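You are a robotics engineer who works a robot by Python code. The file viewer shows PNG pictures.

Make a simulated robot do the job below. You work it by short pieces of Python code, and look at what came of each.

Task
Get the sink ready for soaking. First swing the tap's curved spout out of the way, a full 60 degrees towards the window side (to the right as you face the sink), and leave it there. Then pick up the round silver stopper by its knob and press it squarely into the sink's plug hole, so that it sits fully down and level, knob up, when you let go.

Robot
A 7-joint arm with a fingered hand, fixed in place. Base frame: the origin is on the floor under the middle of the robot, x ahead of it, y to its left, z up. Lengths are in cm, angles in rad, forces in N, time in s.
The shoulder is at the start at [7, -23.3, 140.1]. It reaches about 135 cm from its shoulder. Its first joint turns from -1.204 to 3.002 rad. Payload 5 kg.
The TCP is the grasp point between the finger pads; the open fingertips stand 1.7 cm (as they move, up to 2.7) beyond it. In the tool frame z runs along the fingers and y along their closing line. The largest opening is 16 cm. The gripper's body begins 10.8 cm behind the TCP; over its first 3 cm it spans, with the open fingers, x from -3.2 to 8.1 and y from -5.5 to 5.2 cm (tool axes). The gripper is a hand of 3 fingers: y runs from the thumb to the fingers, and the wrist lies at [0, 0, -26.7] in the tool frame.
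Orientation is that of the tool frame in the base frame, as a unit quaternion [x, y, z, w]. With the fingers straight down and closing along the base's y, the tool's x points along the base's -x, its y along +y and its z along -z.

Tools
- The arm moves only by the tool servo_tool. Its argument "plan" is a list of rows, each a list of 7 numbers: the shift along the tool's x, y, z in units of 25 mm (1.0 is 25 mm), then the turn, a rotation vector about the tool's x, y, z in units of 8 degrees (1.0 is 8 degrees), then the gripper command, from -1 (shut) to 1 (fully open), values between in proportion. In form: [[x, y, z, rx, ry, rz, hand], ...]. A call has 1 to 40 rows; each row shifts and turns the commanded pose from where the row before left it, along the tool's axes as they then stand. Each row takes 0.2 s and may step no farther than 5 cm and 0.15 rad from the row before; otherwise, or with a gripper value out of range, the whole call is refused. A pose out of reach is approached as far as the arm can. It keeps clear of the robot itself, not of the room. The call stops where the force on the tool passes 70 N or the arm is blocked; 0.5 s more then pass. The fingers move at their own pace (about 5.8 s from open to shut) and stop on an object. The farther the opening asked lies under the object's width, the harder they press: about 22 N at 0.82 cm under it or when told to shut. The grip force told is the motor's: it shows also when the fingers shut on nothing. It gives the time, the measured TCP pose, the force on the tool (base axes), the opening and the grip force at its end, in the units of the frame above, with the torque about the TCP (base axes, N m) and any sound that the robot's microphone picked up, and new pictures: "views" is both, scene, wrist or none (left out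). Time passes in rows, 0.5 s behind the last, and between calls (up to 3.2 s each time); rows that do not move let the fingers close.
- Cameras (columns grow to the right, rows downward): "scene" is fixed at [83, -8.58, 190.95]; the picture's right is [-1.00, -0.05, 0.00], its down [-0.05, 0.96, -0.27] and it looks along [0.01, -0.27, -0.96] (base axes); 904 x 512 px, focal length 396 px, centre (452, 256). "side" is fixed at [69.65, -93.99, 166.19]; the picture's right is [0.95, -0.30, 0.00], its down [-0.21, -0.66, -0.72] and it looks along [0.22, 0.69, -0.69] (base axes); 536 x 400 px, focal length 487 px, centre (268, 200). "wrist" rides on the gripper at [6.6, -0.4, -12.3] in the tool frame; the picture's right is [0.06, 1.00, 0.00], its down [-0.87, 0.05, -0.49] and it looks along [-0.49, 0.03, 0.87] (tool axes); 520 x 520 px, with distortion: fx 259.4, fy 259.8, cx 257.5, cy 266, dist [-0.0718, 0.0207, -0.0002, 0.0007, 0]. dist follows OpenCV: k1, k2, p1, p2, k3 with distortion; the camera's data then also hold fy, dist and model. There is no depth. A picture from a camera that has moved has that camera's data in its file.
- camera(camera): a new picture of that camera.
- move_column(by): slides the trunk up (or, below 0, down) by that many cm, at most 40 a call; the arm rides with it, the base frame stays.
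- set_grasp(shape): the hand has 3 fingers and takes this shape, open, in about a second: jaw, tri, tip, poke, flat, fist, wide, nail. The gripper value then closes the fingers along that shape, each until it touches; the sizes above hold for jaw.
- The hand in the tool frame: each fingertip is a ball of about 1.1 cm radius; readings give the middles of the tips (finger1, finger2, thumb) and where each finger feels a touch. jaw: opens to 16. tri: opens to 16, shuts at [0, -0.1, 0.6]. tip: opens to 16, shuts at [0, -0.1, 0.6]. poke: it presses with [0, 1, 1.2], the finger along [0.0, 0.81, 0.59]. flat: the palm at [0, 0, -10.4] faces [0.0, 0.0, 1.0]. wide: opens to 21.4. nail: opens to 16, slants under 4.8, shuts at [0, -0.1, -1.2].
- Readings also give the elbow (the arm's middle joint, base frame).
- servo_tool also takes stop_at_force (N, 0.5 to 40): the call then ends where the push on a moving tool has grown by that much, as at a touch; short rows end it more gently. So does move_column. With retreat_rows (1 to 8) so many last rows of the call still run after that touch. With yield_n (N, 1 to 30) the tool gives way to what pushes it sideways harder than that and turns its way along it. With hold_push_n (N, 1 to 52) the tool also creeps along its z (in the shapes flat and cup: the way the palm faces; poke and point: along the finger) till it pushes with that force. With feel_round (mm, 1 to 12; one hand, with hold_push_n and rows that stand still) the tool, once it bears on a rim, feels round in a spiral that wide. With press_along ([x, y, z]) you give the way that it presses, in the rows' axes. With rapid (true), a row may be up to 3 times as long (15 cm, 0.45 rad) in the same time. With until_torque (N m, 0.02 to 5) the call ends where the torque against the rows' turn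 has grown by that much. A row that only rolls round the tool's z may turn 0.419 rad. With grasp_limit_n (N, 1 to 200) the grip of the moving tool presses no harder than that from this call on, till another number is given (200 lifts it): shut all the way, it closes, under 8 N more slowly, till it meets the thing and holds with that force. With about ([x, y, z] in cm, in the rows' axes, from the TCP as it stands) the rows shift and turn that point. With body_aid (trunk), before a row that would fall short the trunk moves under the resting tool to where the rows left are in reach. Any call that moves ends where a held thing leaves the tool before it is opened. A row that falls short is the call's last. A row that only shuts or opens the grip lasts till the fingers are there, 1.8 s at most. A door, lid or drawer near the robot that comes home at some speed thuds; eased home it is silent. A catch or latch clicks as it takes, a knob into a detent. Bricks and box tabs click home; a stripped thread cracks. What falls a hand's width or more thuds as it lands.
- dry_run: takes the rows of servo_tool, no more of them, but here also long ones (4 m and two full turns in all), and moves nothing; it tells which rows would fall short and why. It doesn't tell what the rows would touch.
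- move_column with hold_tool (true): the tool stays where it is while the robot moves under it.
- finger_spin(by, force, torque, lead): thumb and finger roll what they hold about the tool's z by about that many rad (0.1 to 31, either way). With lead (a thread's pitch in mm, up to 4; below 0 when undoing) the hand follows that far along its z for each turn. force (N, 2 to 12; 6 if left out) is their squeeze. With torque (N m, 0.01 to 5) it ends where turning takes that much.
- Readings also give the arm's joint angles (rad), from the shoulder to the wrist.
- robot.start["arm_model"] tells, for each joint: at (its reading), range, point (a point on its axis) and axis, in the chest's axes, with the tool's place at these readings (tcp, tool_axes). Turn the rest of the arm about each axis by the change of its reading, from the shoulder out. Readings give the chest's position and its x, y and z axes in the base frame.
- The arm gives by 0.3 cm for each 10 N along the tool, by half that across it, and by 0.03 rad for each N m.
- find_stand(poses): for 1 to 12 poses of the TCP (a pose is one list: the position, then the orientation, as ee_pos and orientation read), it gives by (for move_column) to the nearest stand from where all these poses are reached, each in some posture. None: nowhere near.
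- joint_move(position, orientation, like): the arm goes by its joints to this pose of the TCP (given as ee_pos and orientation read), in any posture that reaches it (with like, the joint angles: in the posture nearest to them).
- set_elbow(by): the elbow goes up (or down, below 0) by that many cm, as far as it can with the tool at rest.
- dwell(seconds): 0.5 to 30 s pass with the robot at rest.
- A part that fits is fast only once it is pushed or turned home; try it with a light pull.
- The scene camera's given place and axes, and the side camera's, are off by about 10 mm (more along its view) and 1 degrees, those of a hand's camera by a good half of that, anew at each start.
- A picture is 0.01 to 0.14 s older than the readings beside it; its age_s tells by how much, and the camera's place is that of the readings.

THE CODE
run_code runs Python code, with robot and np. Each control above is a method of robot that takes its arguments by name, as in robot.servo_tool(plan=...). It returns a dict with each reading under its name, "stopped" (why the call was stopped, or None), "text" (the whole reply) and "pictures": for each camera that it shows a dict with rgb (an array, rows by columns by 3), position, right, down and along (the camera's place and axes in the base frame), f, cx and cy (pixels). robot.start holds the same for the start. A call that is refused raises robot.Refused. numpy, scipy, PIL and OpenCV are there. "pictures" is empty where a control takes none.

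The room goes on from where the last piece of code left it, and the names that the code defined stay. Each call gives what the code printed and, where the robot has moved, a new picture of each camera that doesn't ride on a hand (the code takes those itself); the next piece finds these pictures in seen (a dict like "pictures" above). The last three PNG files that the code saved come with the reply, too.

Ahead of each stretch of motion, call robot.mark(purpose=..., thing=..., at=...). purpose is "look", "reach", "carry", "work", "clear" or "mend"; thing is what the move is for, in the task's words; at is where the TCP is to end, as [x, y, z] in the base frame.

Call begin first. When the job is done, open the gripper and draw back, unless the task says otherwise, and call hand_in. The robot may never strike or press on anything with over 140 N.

Request:
begin()

```text
The code runs in /workdir/runs/start0.
t: 0.0
ee_pos: [69.27, 4.35, 128.03]
orientation: [0.0, 1.0, 0.001, 0.0]
force: [0.5, 0.1, -0.9]
wrist_torque: [-0.01, 0.0, 0.02]
finger_gap: 16.0
gripper_force: 0.0
shape: jaw
fingertips: [[1.51, 9.01, 0.72], [-1.57, 9.02, 0.68], [-0.03, -9.14, 0.44]]
joint angles: [2.154, 0.288, -1.834, 1.81, -1.351, 0.515, 1.506]
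elbow: [53.24, -35.55, 169.59]
trunk travel left (down, up): [-79.1, 14.9]
chest position: [0.63, -0.2, 140.02]
chest axes: [[1.0, 0.0002, -0.0046], [-0.0002, 1.0, 0.0022], [0.0046, -0.0022, 1.0]]
at 0 s; pictures: scene, side
```

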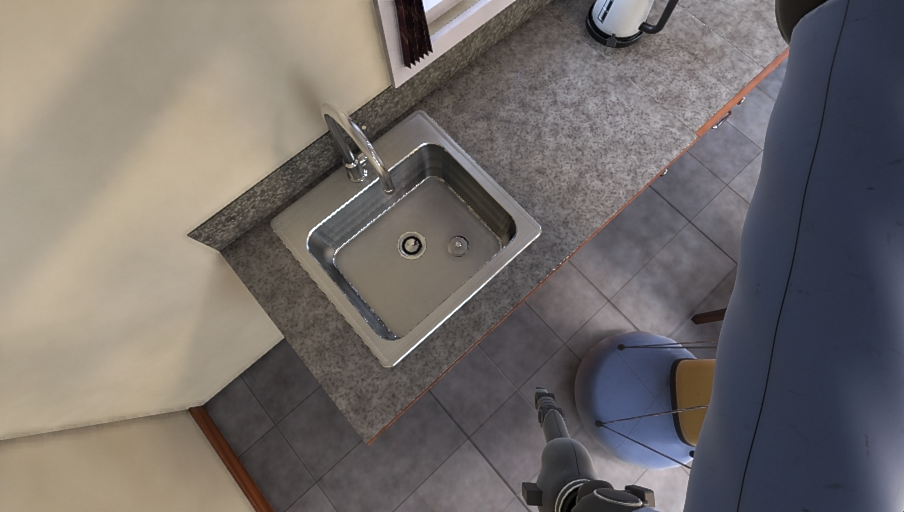

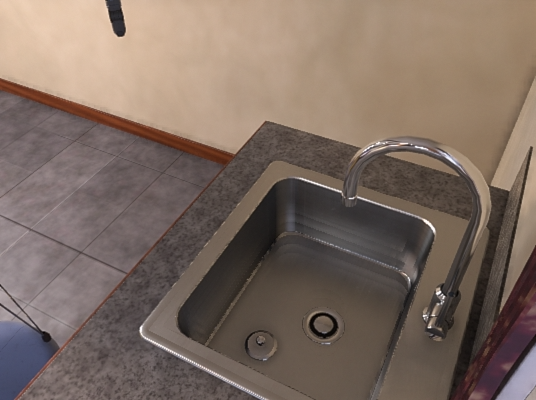

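```python
import cv2, json
from PIL import Image
s=robot.start
print({k:v for k,v in s.items() if k not in('pictures','text')})
for k,p in s['pictures'].items():
    print(k,{a:b for a,b in p.items() if a!='rgb'})
def crop(p,x0,y0,x1,y1,sc,name,grid=None):
    im=p['rgb'] if isinstance(p,dict) else p
    c=cv2.resize(im[y0:y1,x0:x1],None,fx=sc,fy=sc,interpolation=cv2.INTER_CUBIC)
    if grid:
        c=c.copy()
        for x in range((x0//grid+1)*grid,x1,grid):
            X=int((x-x0+.5)*sc); cv2.line(c,(X,0),(X,8),(255,255,0),1); cv2.putText(c,str(x),(X-12,20),0,.4,(255,255,0),1)
        for y in range((y0//grid+1)*grid,y1,grid):
            Y=int((y-y0+.5)*sc); cv2.line(c,(0,Y),(8,Y),(255,255,0),1); cv2.putText(c,str(y),(10,Y+4),0,.4,(255,255,0),1)
    Image.fromarray(c).save(name)
P0=s['pictures']
crop(P0['scene'],290,80,500,290,5,'a.png',20)
crop(P0['side'],230,120,510,390,4,'b.png',20)
w=robot.camera(camera='wrist')
Image.fromarray(w['pictures']['wrist']['rgb']).save('w.png')
print({a:b for a,b in w['pictures']['wrist'].items() if a!='rgb'})
```

```text
{'stopped': None, 't': 0.0, 'ee_pos': [69.27, 4.35, 128.03], 'orientation': [0.0, 1.0, 0.001, 0.0], 'force': [0.5, 0.1, -0.9], 'wrist_torque': [-0.01, 0.0, 0.02], 'finger_gap': 16.0, 'gripper_force': 0.0, 'shape': 'jaw', 'fingertips': [[1.51, 9.01, 0.72], [-1.57, 9.02, 0.68], [-0.03, -9.14, 0.44]], 'joint angles': [2.154, 0.288, -1.834, 1.81, -1.351, 0.515, 1.506], 'elbow': [53.24, -35.55, 169.59], 'trunk travel left (down, up)': [-79.1, 14.9], 'chest position': [0.63, -0.2, 140.02], 'chest axes': [[1.0, 0.0002, -0.0046], [-0.0002, 1.0, 0.0022], [0.0046, -0.0022, 1.0]], 'arm_model': {'at': [2.15321, 0.28746, -1.83452, 1.81043, -1.35088, 0.51557, 1.50587], 'range': [[-1.15192, 2.96706], [-0.40143, 2.56563], [-2.56563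, 2.56563], [0.03491, 2.51327], [-1.46608, 1.46608], [-2.00713, 2.00713], [-3.00197, 3.00197]], 'point': [[6.35, -14.21, 0.12], [6.35, -23.01, 0.14], [19.8, -27.77, 9.1], [52.59, -35.38, 29.75], [63.15, 5.4, 23.5], [67.86, 5.07, 15.34], [67.9, 5.05, 9.84]], 'axis': [[0.0, -1.0, 0.0022], [0.5539, -0.0019, -0.8326], [0.7984, -0.2824, 0.5318], [-0.4732, 0.2519, 0.8442], [0.864, -0.0545, 0.5006], [0.0647, 0.9979, -0.003], [0.0085, -0.0035, -1.0]], 'slides': [False, False, False, False, False, False, False], 'tcp': [68.08, 4.98, -11.33], 'tool_axes': [[-1.0, -0.0002, -0.0085], [-0.0001, 1.0, -0.0035], [0.0085, -0.0035, -1.0]]}}
scene {'position': array([ 83.  ,  -8.58, 190.95]), 'right': array([-0.9986, -0.0526,  0.    ]), 'down': array([-0.0507,  0.9628, -0.2653]), 'along': array([ 0.014 , -0.265 , -0.9642]), 'f': 395.8, 'cx': 452.0, 'cy': 256.0, 'age_s': 0.095}
wrist {'position': array([ 62.69,   4.  , 140.54]), 'right': array([-6.170e-02,  9.981e-01, -7.000e-04]), 'down': array([0.869 , 0.0542, 0.4918]), 'along': array([ 0.4909,  0.0297, -0.8708]), 'f': 259.4, 'cx': 257.5, 'cy': 266.0, 'fy': 259.8, 'dist': array([-0.0718,  0.0207, -0.0002,  0.0007,  0.    ]), 'model': 'radial', 'age_s': 0.108}
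side {'position': array([ 69.65, -93.99, 166.19]), 'right': array([ 0.9531, -0.3028,  0.    ]), 'down': array([-0.2102, -0.6617, -0.7197]), 'along': array([ 0.2179,  0.6859, -0.6943]), 'f': 487.2, 'cx': 268.0, 'cy': 200.0, 'age_s': 0.107}
{'position': array([ 62.69,   4.  , 140.54]), 'right': array([-6.170e-02,  9.981e-01, -7.000e-04]), 'down': array([0.869 , 0.0542, 0.4918]), 'along': array([ 0.4909,  0.0297, -0.8708]), 'f': 259.4, 'cx': 257.5, 'cy': 266.0, 'fy': 259.8, 'dist': array([-0.0718,  0.0207, -0.0002,  0.0007,  0.    ]), 'model': 'radial', 'age_s': 0.108}
at 0 s; pictures: a.png, b.png, w.png
```

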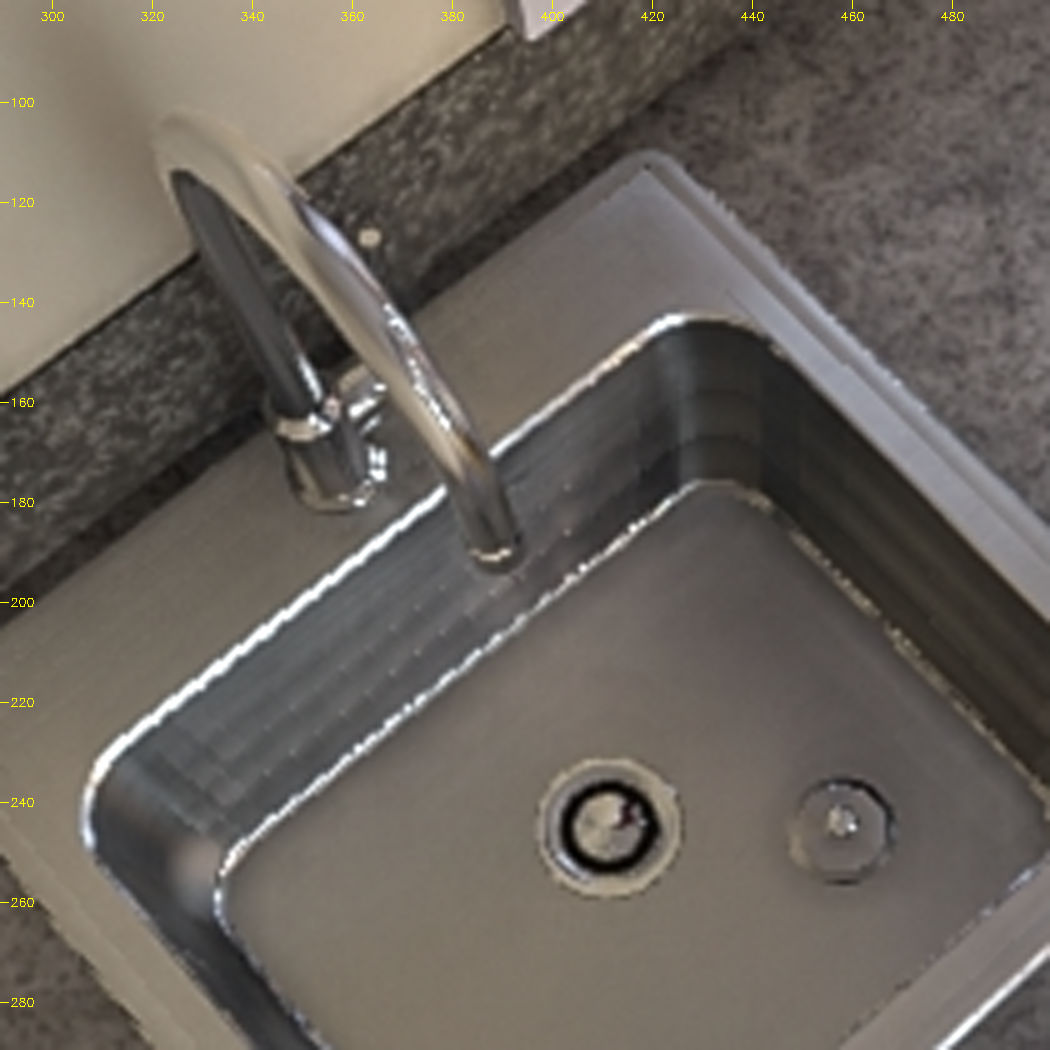

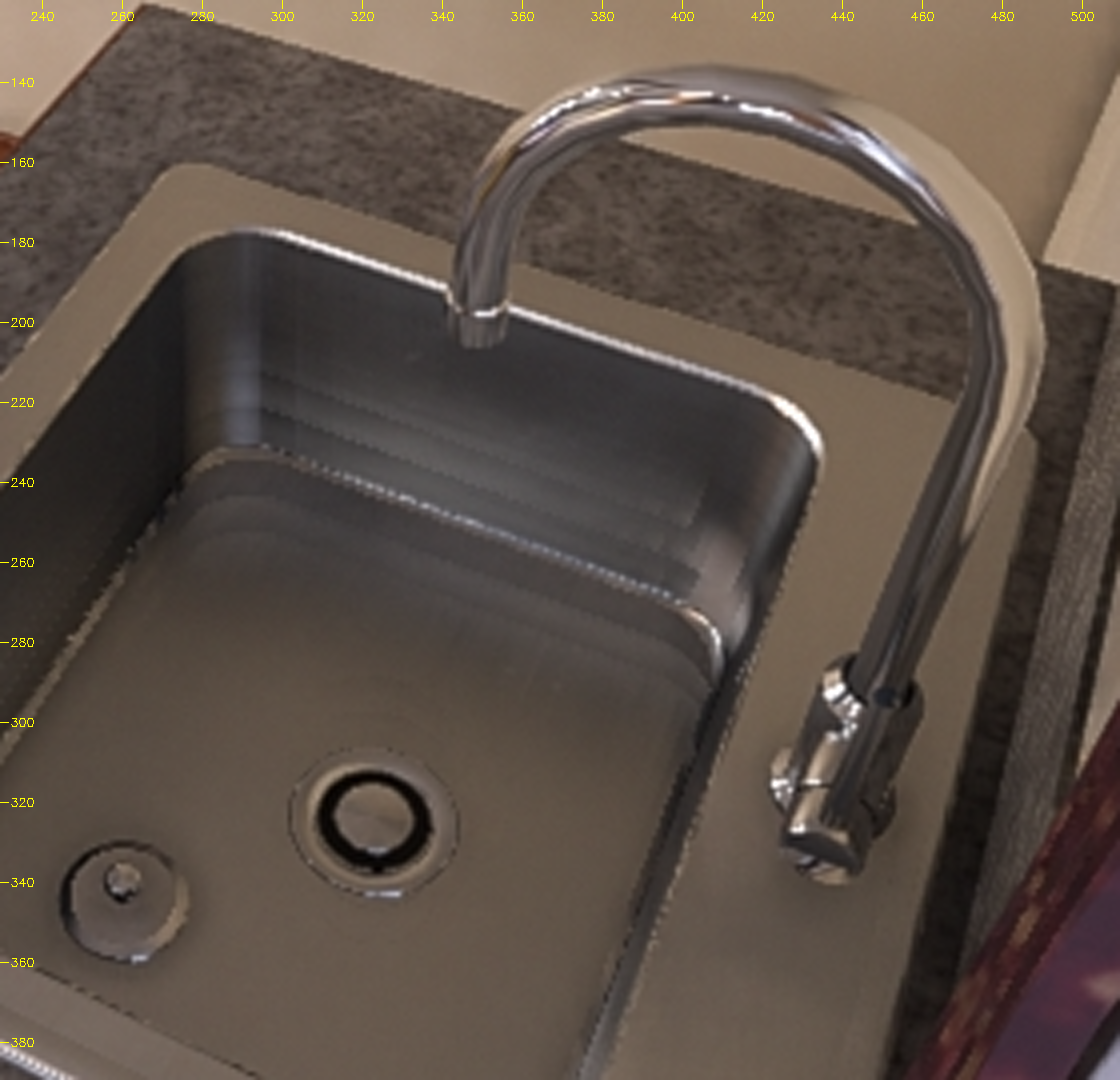

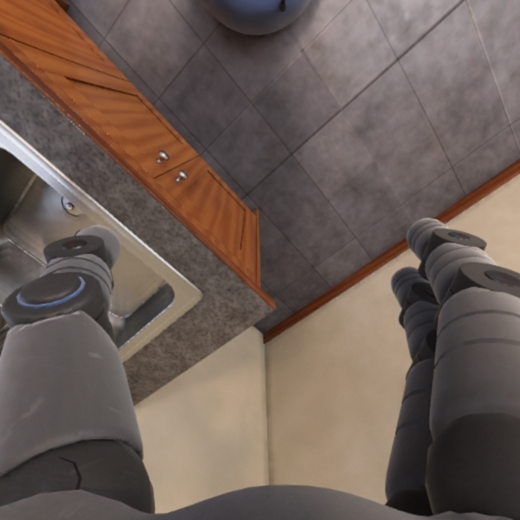

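```python
from scipy.spatial.transform import Rotation as Rot
def ray(p,u,v):
    if 'dist' in p:
        K=np.array([[p['f'],0,p['cx']],[0,p['fy'],p['cy']],[0,0,1.]])
        x,y=cv2.undistortPoints(np.array([[[u,v]]],float),K,np.array(p['dist']))[0,0]
    else:
        x=(u-p['cx'])/p['f'];y=(v-p['cy'])/p['f']
    d=np.array(p['along'])+x*np.array(p['right'])+y*np.array(p['down'])
    return np.array(p['position'],float),d/np.linalg.norm(d)
def proj(p,X):
    d=np.array(X,float)-p['position']; c=np.array([d@p['right'],d@p['down'],d@p['along']])
    if 'dist' in p:
        K=np.array([[p['f'],0,p['cx']],[0,p['fy'],p['cy']],[0,0,1.]])
        return cv2.projectPoints(c[None],np.zeros(3),np.zeros(3),K,np.array(p['dist']))[0][0,0]
    return np.array([p['cx']+p['f']*c[0]/c[2],p['cy']+p['f']*c[1]/c[2]])
def tri(*rs):
    A=np.zeros((3,3));b=np.zeros(3)
    for o,d in rs:
        M=np.eye(3)-np.outer(d,d);A+=M;b+=M@o
    X=np.linalg.solve(A,b)
    return X,[round(float(np.linalg.norm(np.cross(X-o,d))),2) for o,d in rs]
def onz(r,z):
    o,d=r;return o+d*(z-o[2])/d[2]
np.set_printoptions(precision=2,suppress=True)
A=lambda X,Y:(290+X/5-.5,80+Y/5-.5)
B=lambda X,Y:(230+X/4-.5,120+Y/4-.5)
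sc,sd=P0['scene'],P0['side']
f={'drain':(A(610,828),B(374,822)),'knob':(A(842,820),B(122,879)),'stop':(A(841,831),B(125,902)),'tip':(A(496,558),B(480,332)),'basetop':(A(305,412),B(872,688)),'basebot':(A(338,468),B(832,790))}
for k,(a,b) in f.items():
    print(k,tri(ray(sc,*a),ray(sd,*b)))
# sink corner (front-left), counter corner
print('fl',tri(ray(sc,389,367),ray(sd,272,161)))
print('fr',tri(ray(sc,541,231),ray(sd,139,332)))
print('counter',tri(ray(sc,367,442),ray(sd,265,121)))
print('thumb',tri(ray(sc,541,393),ray(sd,119,30)))
for X in ([69.27,4.35-9.14,128.03-.44],): print(proj(sc,X),proj(sd,X))
crop(sc,500,370,600,470,8,'a.png',10)
crop(sd,90,0,150,60,10,'b.png',10)
crop(w['pictures']['wrist'],0,130,300,430,3,'w.png',20)
```

```text
drain (array([ 97.68, -43.56,  74.29]), [0.35, 0.35])
knob (array([ 83.43, -44.05,  76.71]), [0.35, 0.35])
stop (array([ 83.51, -44.07,  74.39]), [0.4, 0.4])
tip (array([ 98.93, -44.44, 111.45]), [0.21, 0.21])
basetop (array([112.04, -57.64,  99.22]), [0.32, 0.32])
basebot (array([111.93, -58.02,  92.24]), [0.25, 0.25])
fl (array([98.22, -7.29, 91.23]), [0.02, 0.02])
fr (array([ 61.52, -44.24,  90.93]), [0.4, 0.4])
counter (array([101.78,   9.69,  90.87]), [0.03, 0.03])
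thumb (array([ 69.44,  -5.2 , 127.26]), [0.19, 0.19])
[541.29 395.79] [116.29  27.27]
at 0 s; pictures: a.png, b.png, w.png
```

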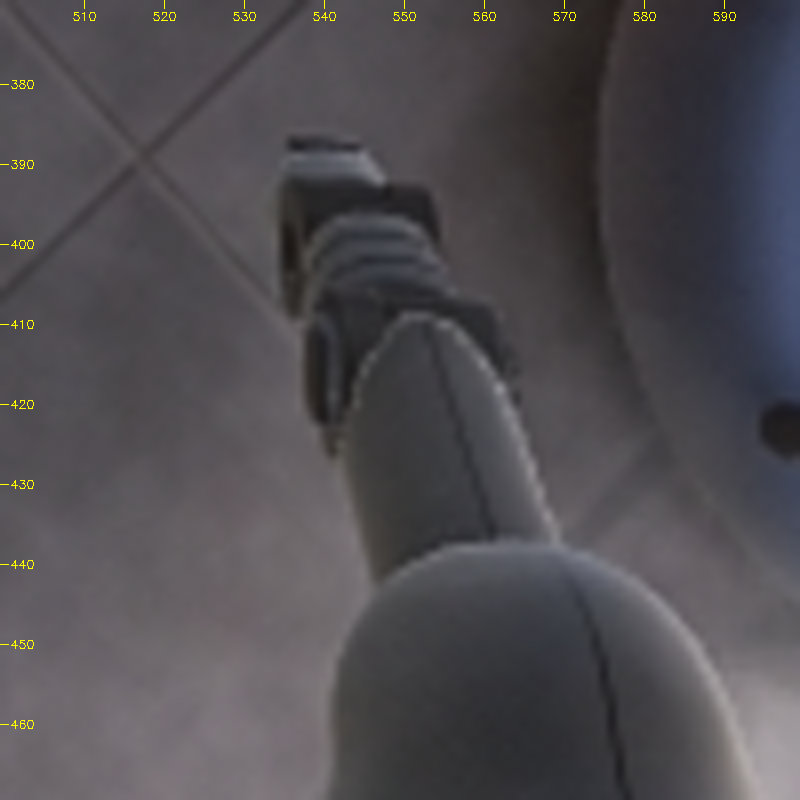

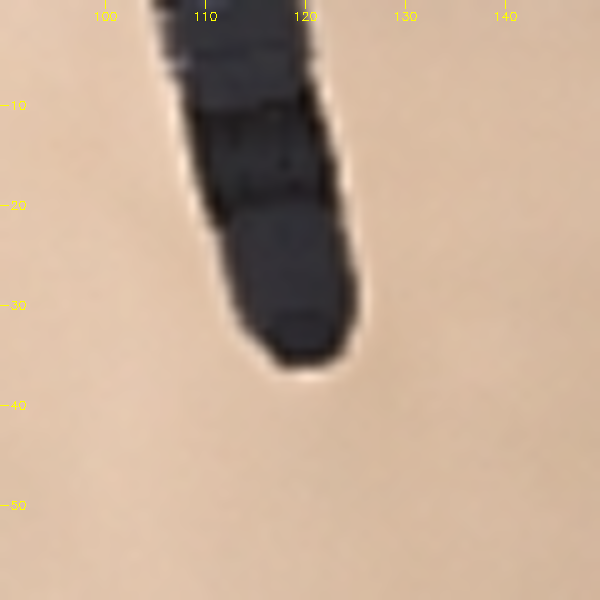

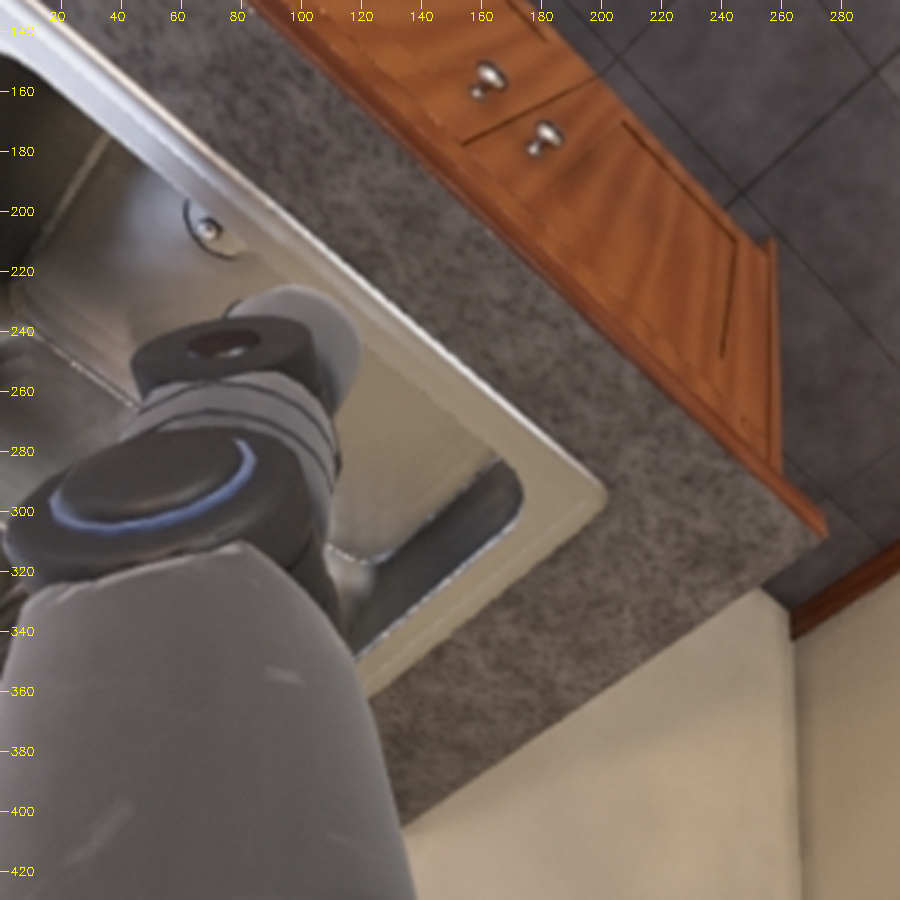

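```python
ax=np.array([112.0,-57.8,0]); th0=np.radians(134.4)
e=np.array([np.cos(th0),np.sin(th0),0]); n=np.array([-e[1],e[0],0])
def onplane(r,p0,n):
    o,d=r;return o+d*((p0-o)@n)/(d@n)
pts=[(480,340),(480,310),(482,250),(505,185),(545,135),(610,105),(700,93),(790,108),(880,150),(950,210),(998,280),(1008,350),(985,430),(935,550),(880,680)]
for q in pts:
    X=onplane(ray(sd,*B(*q)),ax,n); print(q,round((X-ax)@e,2),round(X[2],2),(proj(sc,X)+.5-[290,80])*5)
U=np.array([1,-1,0])/2**.5;V=np.array([1,1,0])/2**.5
for q in [(307,245),(428,143),(517,228),(395,341),(460,283),(475,180),(350,300),(370,185)]:
    X=onz(ray(sc,*q),91);print(q,X,round(X@U,1),round(X@V,1))
print('lever',tri(ray(sc,*A(370,238)),ray(sd,*B(887,697))))
print('knob3',tri(ray(sc,*A(842,820)),ray(sd,*B(122,879)),ray(w['pictures']['wrist'],69,206)))
print('corner3',tri(ray(sc,367,442),ray(sd,265,121),ray(w['pictures']['wrist'],275,307)))
print(robot.start['text'])
```

```text
(480, 340) 18.43 111.2 [488.66 554.5 ]
(480, 310) 18.63 112.78 [485.72 542.01]
(482, 250) 18.93 115.85 [478.43 515.01]
(505, 185) 18.44 119.31 [456.66 468.06]
(545, 135) 17.28 122.12 [425.24 413.55]
(610, 105) 15.2 124.24 [380.31 348.54]
(700, 93) 12.28 125.8 [323.2  274.16]
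(790, 108) 9.3 126.24 [271.63 214.78]
(880, 150) 6.17 125.64 [225.9 170.2]
(950, 210) 3.49 124.11 [195.62 149.26]
(998, 280) 1.3 121.91 [179.57 148.06]
(1008, 350) 0.16 119.14 [183.68 171.63]
(985, 430) -0.18 115.29 [206.   220.44]
(935, 550) -0.25 108.64 [246.97 302.74]
(880, 680) -0.31 100.35 [291.11 391.09]
(307, 245) [122.82 -37.04  91.  ] 113.0 60.7
(428, 143) [ 93.02 -68.96  91.  ] 114.5 17.0
(517, 228) [ 67.52 -44.71  91.  ] 79.4 16.1
(395, 341) [ 97.38 -13.54  91.  ] 78.4 59.3
(460, 283) [ 82.02 -28.97  91.  ] 78.5 37.5
(475, 180) [ 79.25 -58.15  91.  ] 97.2 14.9
(350, 300) [109.73 -23.11  91.  ] 93.9 61.2
(370, 185) [108.08 -55.12  91.  ] 115.4 37.4
lever (array([107.3 , -62.6 , 107.41]), [0.15, 0.15])
knob3 (array([ 83.63, -43.93,  76.57]), [0.55, 0.2, 0.4])
corner3 (array([101.93,  10.21,  90.51]), [0.45, 0.03, 0.46])
t: 0.0
ee_pos: [69.27, 4.35, 128.03]
orientation: [0.0, 1.0, 0.001, 0.0]
force: [0.5, 0.1, -0.9]
wrist_torque: [-0.01, 0.0, 0.02]
finger_gap: 16.0
gripper_force: 0.0
shape: jaw
fingertips: [[1.51, 9.01, 0.72], [-1.57, 9.02, 0.68], [-0.03, -9.14, 0.44]]
joint angles: [2.154, 0.288, -1.834, 1.81, -1.351, 0.515, 1.506]
elbow: [53.24, -35.55, 169.59]
trunk travel left (down, up): [-79.1, 14.9]
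chest position: [0.63, -0.2, 140.02]
chest axes: [[1.0, 0.0002, -0.0046], [-0.0002, 1.0, 0.0022], [0.0046, -0.0022, 1.0]]
at 0 s; pictures: none, as the robot has not moved
```

```python
from scipy.spatial.transform import Slerp
last=robot.start
def pose(r=None):
    r=r or last
    return np.array(r['ee_pos'],float),Rot.from_quat(r['orientation'])
def rows_from(p0,R0,poses,g):
    rows=[];p,R=p0,R0
    for i,(q,S) in enumerate(poses):
        d=R.inv().apply(q-p)/2.5; rv=(R.inv()*S).as_rotvec()/np.radians(8)
        gi=g[i] if hasattr(g,'__len__') else g
        rows.append([*map(float,d),*map(float,rv),float(gi)]);p,R=q,S
    return rows
def ease(n):
    t=np.arange(1,n+1)/n; return 0.5-0.5*np.cos(np.pi*t)
def line(p0,R0,p1,R1,vmax=4.,wmax=.12,n=None):
    if n is None:
        n=int(np.ceil(1.571*max(np.linalg.norm(p1-p0)/vmax,(R0.inv()*R1).magnitude()/wmax,1)))
    sl=Slerp([0,1],Rot.concatenate([R0,R1]))
    return [(p0+(p1-p0)*s,sl(min(s,1))) for s in ease(n)]
G=lambda cm:cm/8-1
def show(r):
    global last
    last=r
    print(r['text'])
def Rxz(x,z):
    x=np.array(x,float);z=np.array(z,float);return Rot.from_matrix(np.c_[x,np.cross(z,x),z])
Z=np.array([0,0,1.])
a=np.radians(40)
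rad=e*np.sin(a)+Z*np.cos(a); tan=e*np.cos(a)-Z*np.sin(a)
pg=ax+e*9.3+Z*116.8+9.4*rad; Rg=Rxz(tan,-rad)
ppre=pg+8*rad
print(pg,ppre,Rg.as_quat())
p0,R0=pose()
L1=line(p0,R0,ppre,Rg)
print(len(L1),robot.dry_run(plan=rows_from(p0,R0,L1,G(7)))['text'])
def swing(p,R,ax,ang):
    Q=Rot.from_rotvec(Z*ang);return ax+Q.apply(p-ax),Q*R
Ls=[(ppre,Rg),(pg,Rg)]+[swing(pg,Rg,ax,np.radians(k)) for k in range(5,70,5)]
print(robot.dry_run(plan=rows_from(p0,R0,Ls,G(7)))['text'])
```

```text
[101.27 -46.84 124.  ] [ 97.67 -43.16 130.13] [ 0.36  0.87 -0.13  0.32]
22 every row is in reach
fingertips at the last pose, as now bent (base frame): [[103.5, -36.2, 128.9], [105.1, -37.8, 130.8], [91.2, -49.6, 130.0]]
every row is in reach
fingertips at the last pose, as now bent (base frame): [[93.7, -54.5, 122.7], [95.9, -53.7, 124.7], [100.7, -71.3, 123.9]]
at 0 s; pictures: scene, side
```

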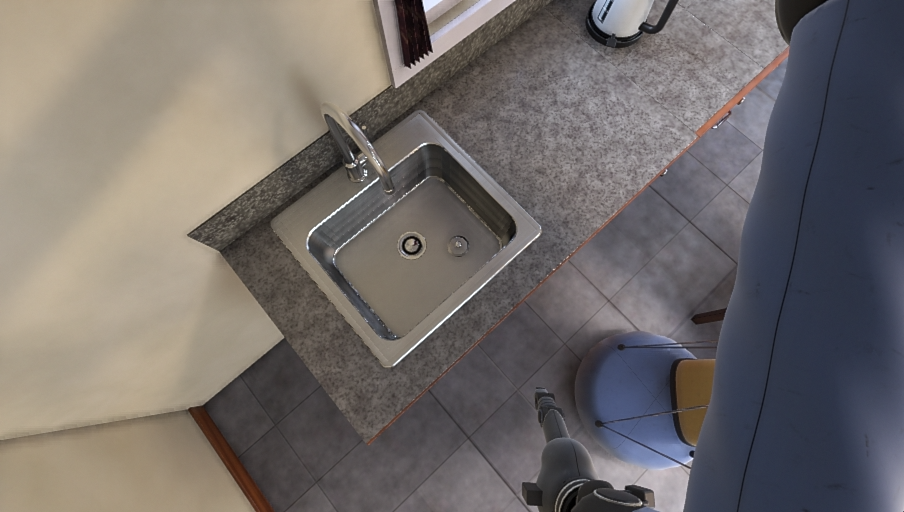

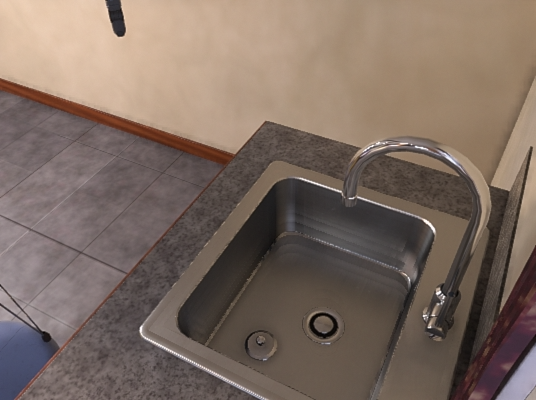

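```python
robot.mark(purpose='reach',thing="tap's curved spout",at=pg.tolist())
r=robot.servo_tool(plan=rows_from(p0,R0,L1,G(6.5)),views='both');show(r)
W1=r['pictures']['wrist']
im=cv2.resize(W1['rgb'],None,fx=2,fy=2,interpolation=cv2.INTER_CUBIC)
def spoutpts(ax,th,rc=9.3,zc=116.8,R=9.4):
    e=np.array([np.cos(th),np.sin(th),0])
    L=[ax+Z*z for z in np.arange(92,zc,2)]+[ax+e*rc+Z*zc+R*(e*np.sin(a)+Z*np.cos(a)) for a in np.radians(np.arange(-90,91,10))]+[ax+e*(rc+R)+Z*z for z in (115,113,111.3)]
    return L
def dots(im,p,L,sc=2,off=(0,0),col=(255,0,0)):
    for X in L:
        q=(proj(p,X)+.5-off)*sc; cv2.circle(im,(int(q[0]),int(q[1])),2,col,-1)
dots(im,W1,spoutpts(ax,th0));dots(im,W1,[[97.68,-43.56,74.29],[107.3,-62.6,107.41]],col=(0,255,0))
Image.fromarray(im).save('w.png')
```

```text
t: 5.0
ee_pos: [97.66, -43.0, 130.3]
orientation: [0.363, 0.868, -0.133, 0.313]
force: [0.0, -0.6, 0.4]
wrist_torque: [0.02, 0.01, 0.01]
finger_gap: 6.51
gripper_force: 0.0
shape: jaw
fingertips: [[1.52, 4.36, 0.68], [-1.44, 4.31, 0.71], [-0.07, -4.34, 0.49]]
joint angles: [2.248, 0.541, -2.332, 1.532, -1.29, -0.119, 1.649]
elbow: [47.25, -49.88, 169.23]
joints allow a turn about the tool's z of: [1.396, -4.712]
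trunk travel left (down, up): [-79.1, 14.9]
chest position: [0.68, -0.53, 140.0]
chest axes: [[1.0, 0.0, -0.0051], [0.0, 1.0, 0.004], [0.0051, -0.004, 1.0]]
at 5 s; pictures: scene, side, w.png
```

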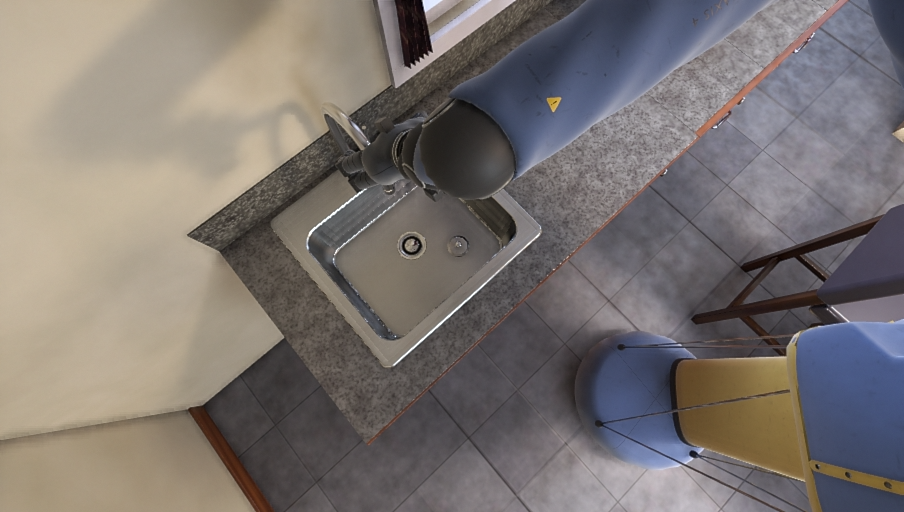

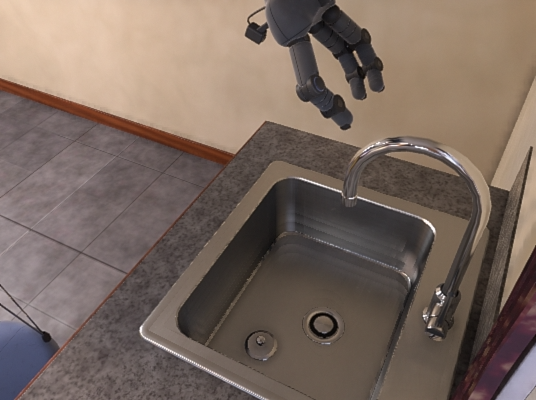

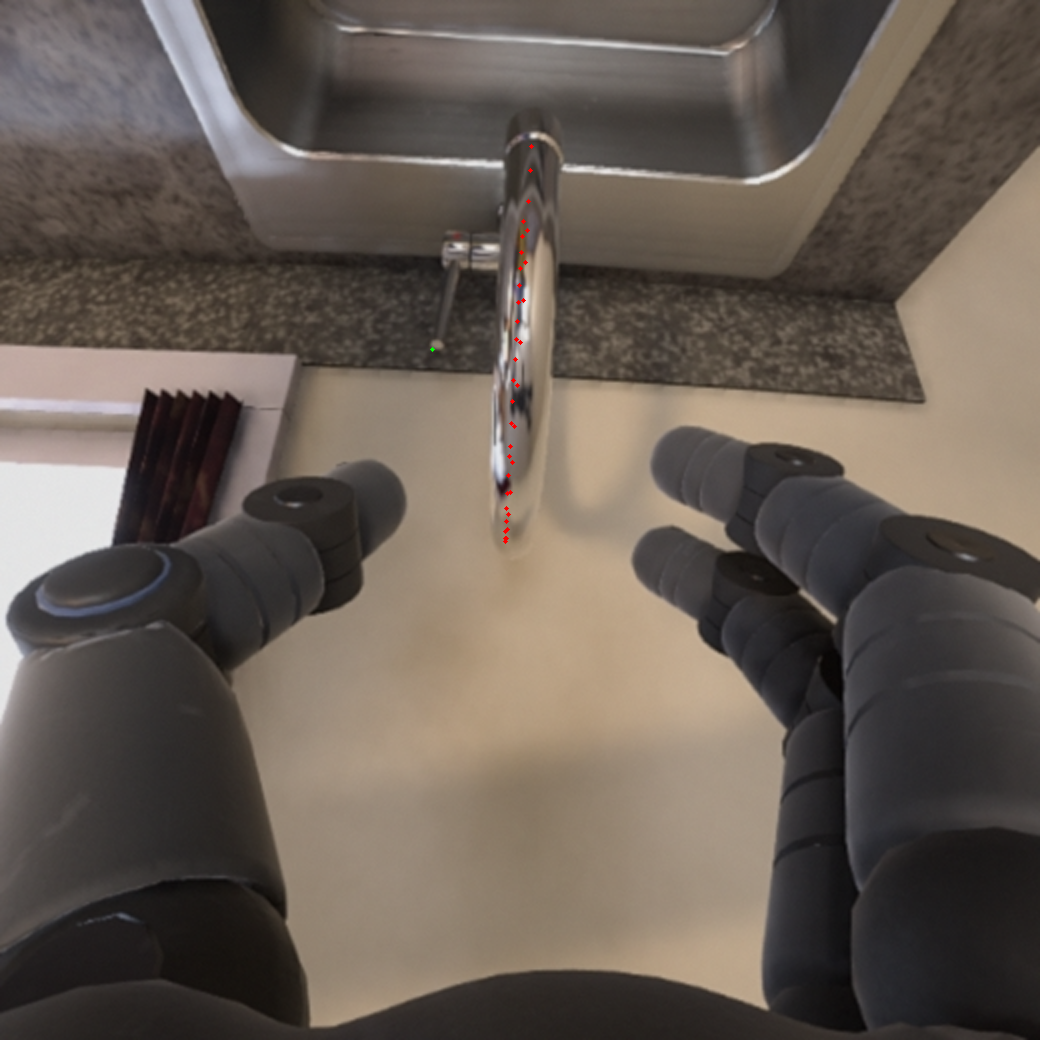

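```python
r1=r; S1=r['pictures']
def tips(r):
    p,R=pose(r);return [p+R.apply(t) for t in r['fingertips']]
def view(p,box,sc,L,name,rad=None):
    x0,y0,x1,y1=box
    im=cv2.resize(p['rgb'][y0:y1,x0:x1],None,fx=sc,fy=sc,interpolation=cv2.INTER_CUBIC).copy()
    dots(im,p,L,sc,(x0,y0))
    if rad:
        for X in L:
            q=(proj(p,X)+.5-(x0,y0))*sc; rr=rad*p['f']/((X-p['position'])@p['along'])*sc
            cv2.circle(im,(int(q[0]),int(q[1])),int(rr),(0,255,0),1)
    Image.fromarray(im).save(name)
view(W1,(140,180,400,330),4,tips(r1),'w.png',1.1)
sd1=seen['side']
view(sd1,(290,50,410,220),6,tips(r1),'b.png',1.1)
crop(W1,200,40,320,200,6,'a.png',10)
print(S1.keys())
```

```text
dict_keys(['scene', 'wrist'])
at 5 s; pictures: w.png, b.png, a.png
```

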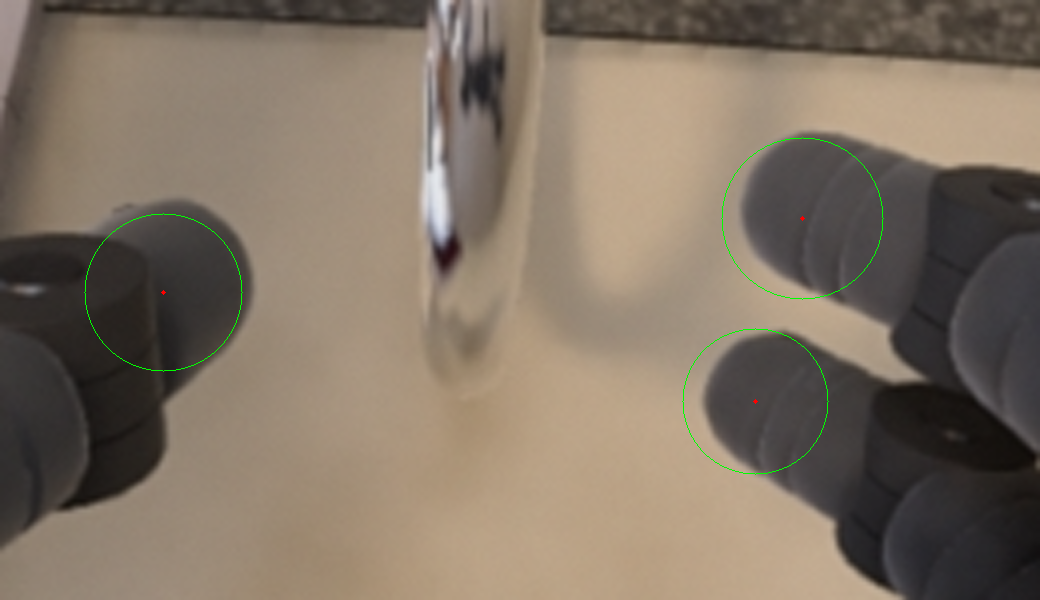

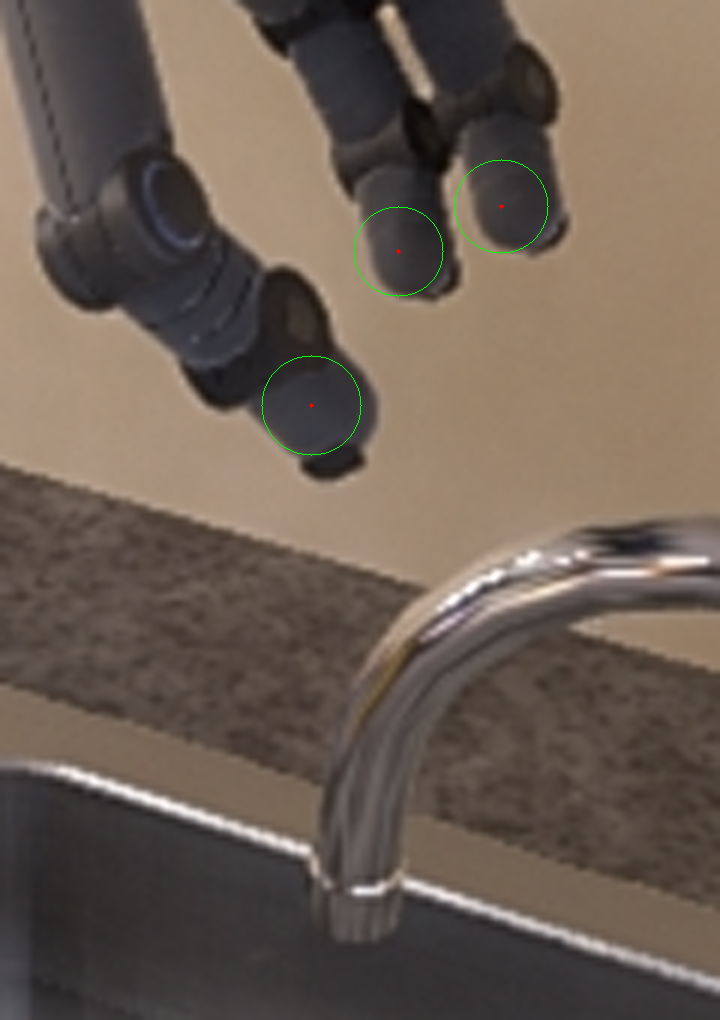

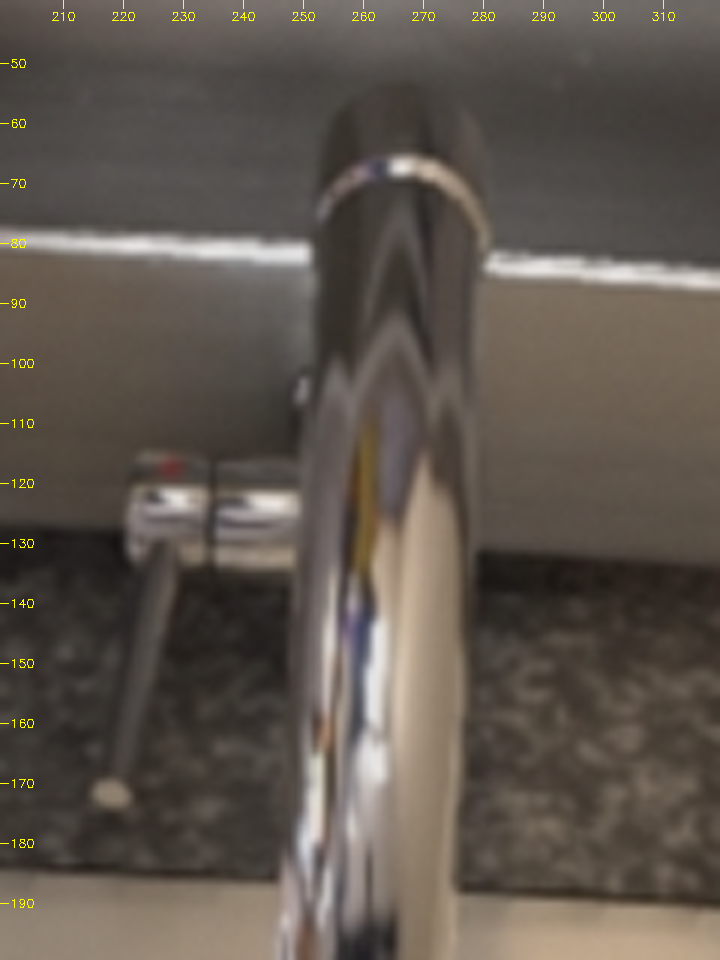

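```python
from scipy.optimize import least_squares
W0=w['pictures']['wrist']
zz=lambda x0,y0,s:(lambda X,Y:(x0+X/s-.5,y0+Y/s-.5))
Sz=zz(290,50,6);Wz=zz(140,180,4);Wa=zz(200,40,6)
T0=tips(robot.start);T1=tips(r1)
known=[('side',sd,T0[2],(118.8,28.0),1.),('scene',sc,T0[2],(541.5,394.5),1.5),
 ('side',sd,T1[2],Sz(325,402),.7),('side',sd,T1[0],Sz(412,253),.7),('side',sd,T1[1],Sz(516,208),.7),
 ('wrist',W1,T1[2],Wz(175,277),1.2),('wrist',W1,T1[0],Wz(815,207),1.2),('wrist',W1,T1[1],Wz(770,396),1.2)]
obs={k:[('scene',sc,a),('side',sd,b)] for k,(a,b) in f.items() if k in('drain','knob','stop','basetop')}
obs['knob'].append(('wrist',W0,(69,206)))
obs['lever']=[('scene',sc,A(370,238)),('side',sd,B(887,697)),('wrist',W1,Wa(111,793))]
obs['ring']=[('scene',sc,A(493,540)),('side',sd,Sz(358,865)),('wrist',W1,Wa(401,245))]
obs['counter']=[('scene',sc,(367,442)),('side',sd,(265,121)),('wrist',W0,(275,305))]
obs['bs']=[('scene',sc,(187,235)),('wrist',W1,(462,200.5))]
obs['bs2']=[('scene',sc,(219,251)),('wrist',W1,(447,150))]
CI={'scene':0,'side':1,'wrist':2}
def corr(p,c):
    M=np.c_[p['right'],p['down'],p['along']]
    q=dict(p);M2=M@Rot.from_rotvec(c[3:]).as_matrix()
    q['position']=p['position']+M@c[:3];q['right'],q['down'],q['along']=M2.T
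    return q
def BA():
    keys=list(obs)
    x0=np.r_[np.zeros(18),np.concatenate([tri(*[ray(p,*uv) for _,p,uv in obs[k]])[0] for k in keys])]
    sig=np.r_[[.6,.6,1,.01,.01,.01]*2,[.35,.35,.5,.006,.006,.006]]
    def res(x):
        C=x[:18].reshape(3,6);o=[x[:18]/sig]
        for nme,p,X,uv,s_ in known:o.append((proj(corr(p,C[CI[nme]]),X)-uv)/s_)
        for i,k in enumerate(keys):
            for nme,p,uv in obs[k]:o.append((proj(corr(p,C[CI[nme]]),x[18+3*i:21+3*i])-uv)/.8)
        return np.concatenate(o)
    s_=least_squares(res,x0,loss='soft_l1')
    print('cost',s_.cost,np.abs(s_.fun).max())
    return s_.x[:18].reshape(3,6),{k:s_.x[18+3*i:21+3*i] for i,k in enumerate(keys)}
C,PT=BA();print(C[:,:3],np.degrees(C[:,3:]));print(PT)
d=PT['ring']-PT['basetop'];print(np.degrees(np.arctan2(d[1],d[0])),np.hypot(*d[:2]))
ax2=PT['basetop']*[1,1,0];e2=d*[1,1,0]/np.hypot(*d[:2])
for q in pts:
    X=onplane(ray(corr(sd,C[1]),*B(*q)),ax2,np.cross(Z,e2)); print(q,round((X-ax2)@e2,2),round(X[2],2),(proj(corr(sc,C[0]),X)+.5-[290,80])*5, proj(corr(W1,C[2]),X)*2)
```

```text
cost 5.9329310753532365 1.8110791451542478
[[ 0.22  0.17 -0.01]
 [-0.24  0.04 -0.09]
 [-0.15  0.15  0.06]] [[-0.04 -0.23 -0.28]
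 [ 0.04 -0.09  0.08]
 [ 0.11 -0.11  0.43]]
{'drain': array([ 97.71, -43.24,  73.89]), 'knob': array([ 83.44, -43.82,  76.52]), 'stop': array([ 83.49, -43.81,  74.09]), 'basetop': array([112.24, -57.34,  98.79]), 'lever': array([107.39, -62.33, 107.03]), 'ring': array([ 98.66, -44.1 , 113.23]), 'counter': array([101.6 ,  10.22,  90.56]), 'bs': array([145.91, -33.73, 104.05]), 'bs2': array([146.01, -33.62,  90.83])}
135.74720680171077 18.968934422518554
(480, 340) 18.65 110.96 [498.45 556.54] [533.91 135.82]
(480, 310) 18.84 112.56 [495.56 543.89] [533.22 153.73]
(482, 250) 19.13 115.66 [488.34 516.63] [531.63 194.55]
(505, 185) 18.64 119.12 [466.49 469.83] [528.54 266.23]
(545, 135) 17.48 121.92 [434.8 415.9] [524.99 344.11]
(610, 105) 15.38 124.01 [389.33 352.04] [521.28 420.54]
(700, 93) 12.46 125.53 [331.39 279.26] [517.92 486.12]
(790, 108) 9.46 125.92 [278.94 221.5 ] [516.01 519.65]
(880, 150) 6.31 125.24 [232.29 178.53] [515.17 529.92]
(950, 210) 3.6 123.65 [201.28 158.89] [515.23 521.71]
(998, 280) 1.39 121.37 [184.73 158.69] [515.85 502.73]
(1008, 350) 0.24 118.55 [188.74 182.72] [517.04 473.15]
(985, 430) -0.1 114.64 [211.27 231.6 ] [518.93 428.7 ]
(935, 550) -0.15 107.9 [252.67 313.75] [522.04 356.98]
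(880, 680) -0.19 99.5 [297.24 401.86] [525.4  279.93]
at 5 s; pictures: none, as the robot has not moved
```

```python
ax=np.array([112.25,-57.4,0]);th0=np.radians(135.5);e=np.array([np.cos(th0),np.sin(th0),0])
rad=e*np.sin(a)+Z*np.cos(a) if np.isscalar(a) else None
a40=np.radians(40)
rad=e*np.sin(a40)+Z*np.cos(a40); tan=e*np.cos(a40)-Z*np.sin(a40)
pg=ax+e*9.5+Z*116.4+(9.55+0.45)*rad; Rg=Rxz(tan,-rad)
p0,R0=pose()
L=line(p0,R0,pg,Rg,vmax=1.8)
robot.mark(purpose='reach',thing="tap's curved spout",at=pg.tolist())
rows=rows_from(p0,R0,L,list(np.linspace(G(6.2),G(4.0),len(L))))+[[0,0,0,0,0,0,-1]]*3
r=robot.servo_tool(plan=rows,grasp_limit_n=12,views='wrist');show(r);print(pg)
r2=r;W2=r['pictures']['wrist']
view(corr(W2,C[2]),(0,0,520,520),2,spoutpts(ax,th0,9.5,116.4,9.55)+tips(r),'w.png')
```

```text
t: 8.6
ee_pos: [100.83, -46.31, 123.97]
orientation: [0.358, 0.868, -0.128, 0.319]
force: [1.7, -1.6, -0.2]
mean force: [0.34, -0.74, -0.31]
wrist_torque: [0.01, 0.01, -0.01]
finger_gap: 1.94
gripper_force: 11.9
shape: jaw
fingertips: [[1.53, 1.95, 0.6], [-1.49, 1.82, 0.56], [0.03, -2.24, 0.44]]
touch: [[1.55, 1.02, 0.47], [-1.55, 0.99, 0.49], [0.01, -1.3, 0.35]]
joint angles: [2.131, 0.585, -2.293, 1.459, -1.229, -0.209, 1.573]
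elbow: [49.53, -51.92, 163.75]
joints allow a turn about the tool's z of: [1.571, -4.538]
trunk travel left (down, up): [-79.1, 14.9]
chest position: [0.71, -0.58, 139.98]
chest axes: [[1.0, -0.0001, -0.0053], [0.0001, 1.0, 0.0044], [0.0053, -0.0044, 1.0]]
[100.89 -46.24 124.06]
at 9 s; pictures: scene, side, w.png
```

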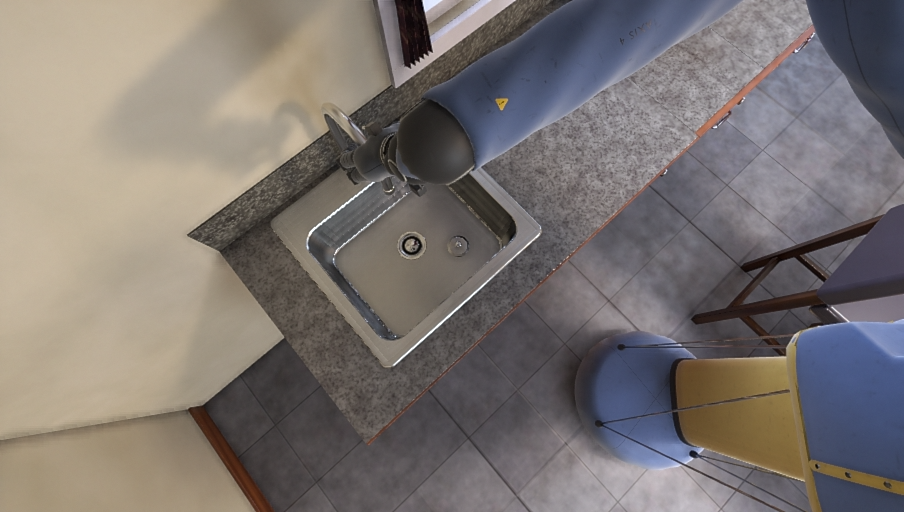

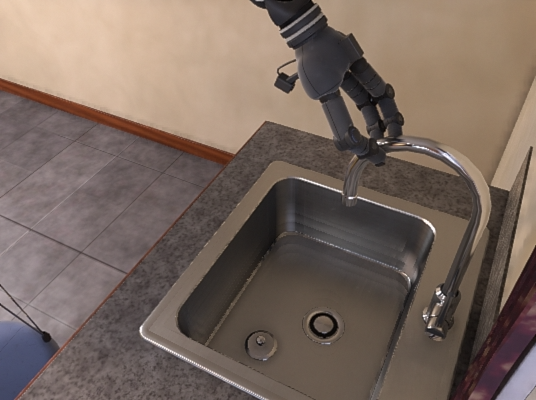

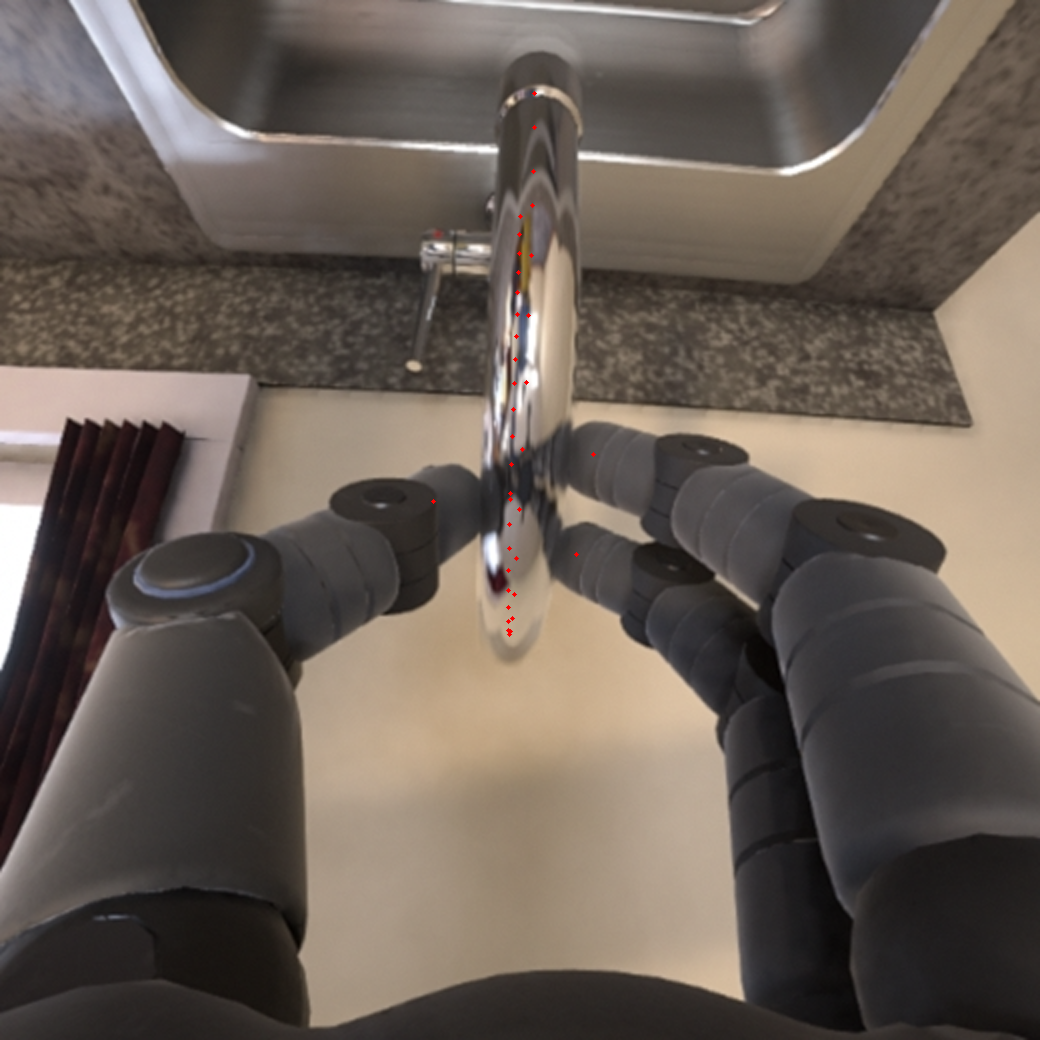

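```python
for a_,b_ in (((404,67),(121,200.5)),((433,52),(73,195)),((395,88),(147,177))):
    X,er=tri(ray(corr(sc,C[0]),*a_),ray(corr(W1,C[2]),*b_));print(X,er,X@U,X@V)
p0,R0=pose()
pe,Re=swing(p0,R0,ax,np.radians(62))
for t in ([0,-3.5,0],[0,-6.5,-5],[-3.5,-6,-12],[-5,-6,-26]):
    X=pe+Re.apply(t);print(X,X@U,X@V)
```

```text
[ 98.52 -77.28 110.47] [0.15, 0.15] 124.30600741912903 15.017292125429515
[ 91.94 -81.9  110.59] [0.0, 0.0] 122.92753216294285 7.096454025428318
[101.43 -76.06 104.29] [0.2, 0.2] 125.50342259649312 17.942516896311652
[ 98.14 -65.62 123.95] 115.79304348359273 22.994669014027615
[ 95.96 -69.47 127.75] 116.96982501680826 18.731113026119964
[ 94.06 -69.58 135.36] 115.71062091282693 17.306664853532457
[ 86.54 -72.   147.02] 112.10594636316165 10.284326058271313
at 9 s; pictures: none, as the robot has not moved
```

```python
N=36
t=np.arange(1,N+1);v=np.minimum(np.minimum(t,N+1-t)/4,1);sv=np.cumsum(v)/v.sum()
L=[swing(p0,R0,ax,np.radians(62)*k) for k in sv]
robot.mark(purpose='work',thing="tap's curved spout",at=L[-1][0].tolist())
r=robot.servo_tool(plan=rows_from(p0,R0,L,-1),stop_at_force=25,views='wrist');show(r);print(L[-1][0],L[-1][1].as_quat())
r3=r;W3=r['pictures']['wrist']
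view(corr(W3,C[2]),(0,0,520,520),2,spoutpts(ax,th0+np.radians(62),9.5,116.4,9.55)+tips(r),'w.png')
```

```text
t: 16.4
ee_pos: [97.03, -61.78, 123.83]
orientation: [-0.139, 0.929, 0.055, 0.337]
force: [-8.1, 10.8, 0.2]
wrist_torque: [0.02, 0.02, 0.05]
finger_gap: 1.87
gripper_force: 11.8
shape: jaw
fingertips: [[1.49, 2.13, 0.8], [-1.48, 2.14, 0.66], [0.01, -1.9, 0.37]]
touch: [[1.57, 1.42, 0.38], [-1.6, 1.35, 0.47], [-0.02, -0.89, 0.09]]
joint angles: [2.096, 1.117, -2.117, 1.414, -0.822, 0.216, 0.105]
elbow: [31.84, -72.23, 152.07]
joints allow a turn about the tool's z of: [2.967, -3.142]
trunk travel left (down, up): [-79.1, 14.9]
chest position: [0.5, -0.71, 140.29]
chest axes: [[1.0, 0.0005, -0.0035], [-0.0005, 1.0, 0.005], [0.0035, -0.005, 1.0]]
[ 97.1  -62.28 123.97] [-0.14  0.93  0.05  0.34]
at 16 s; pictures: scene, side, w.png
```

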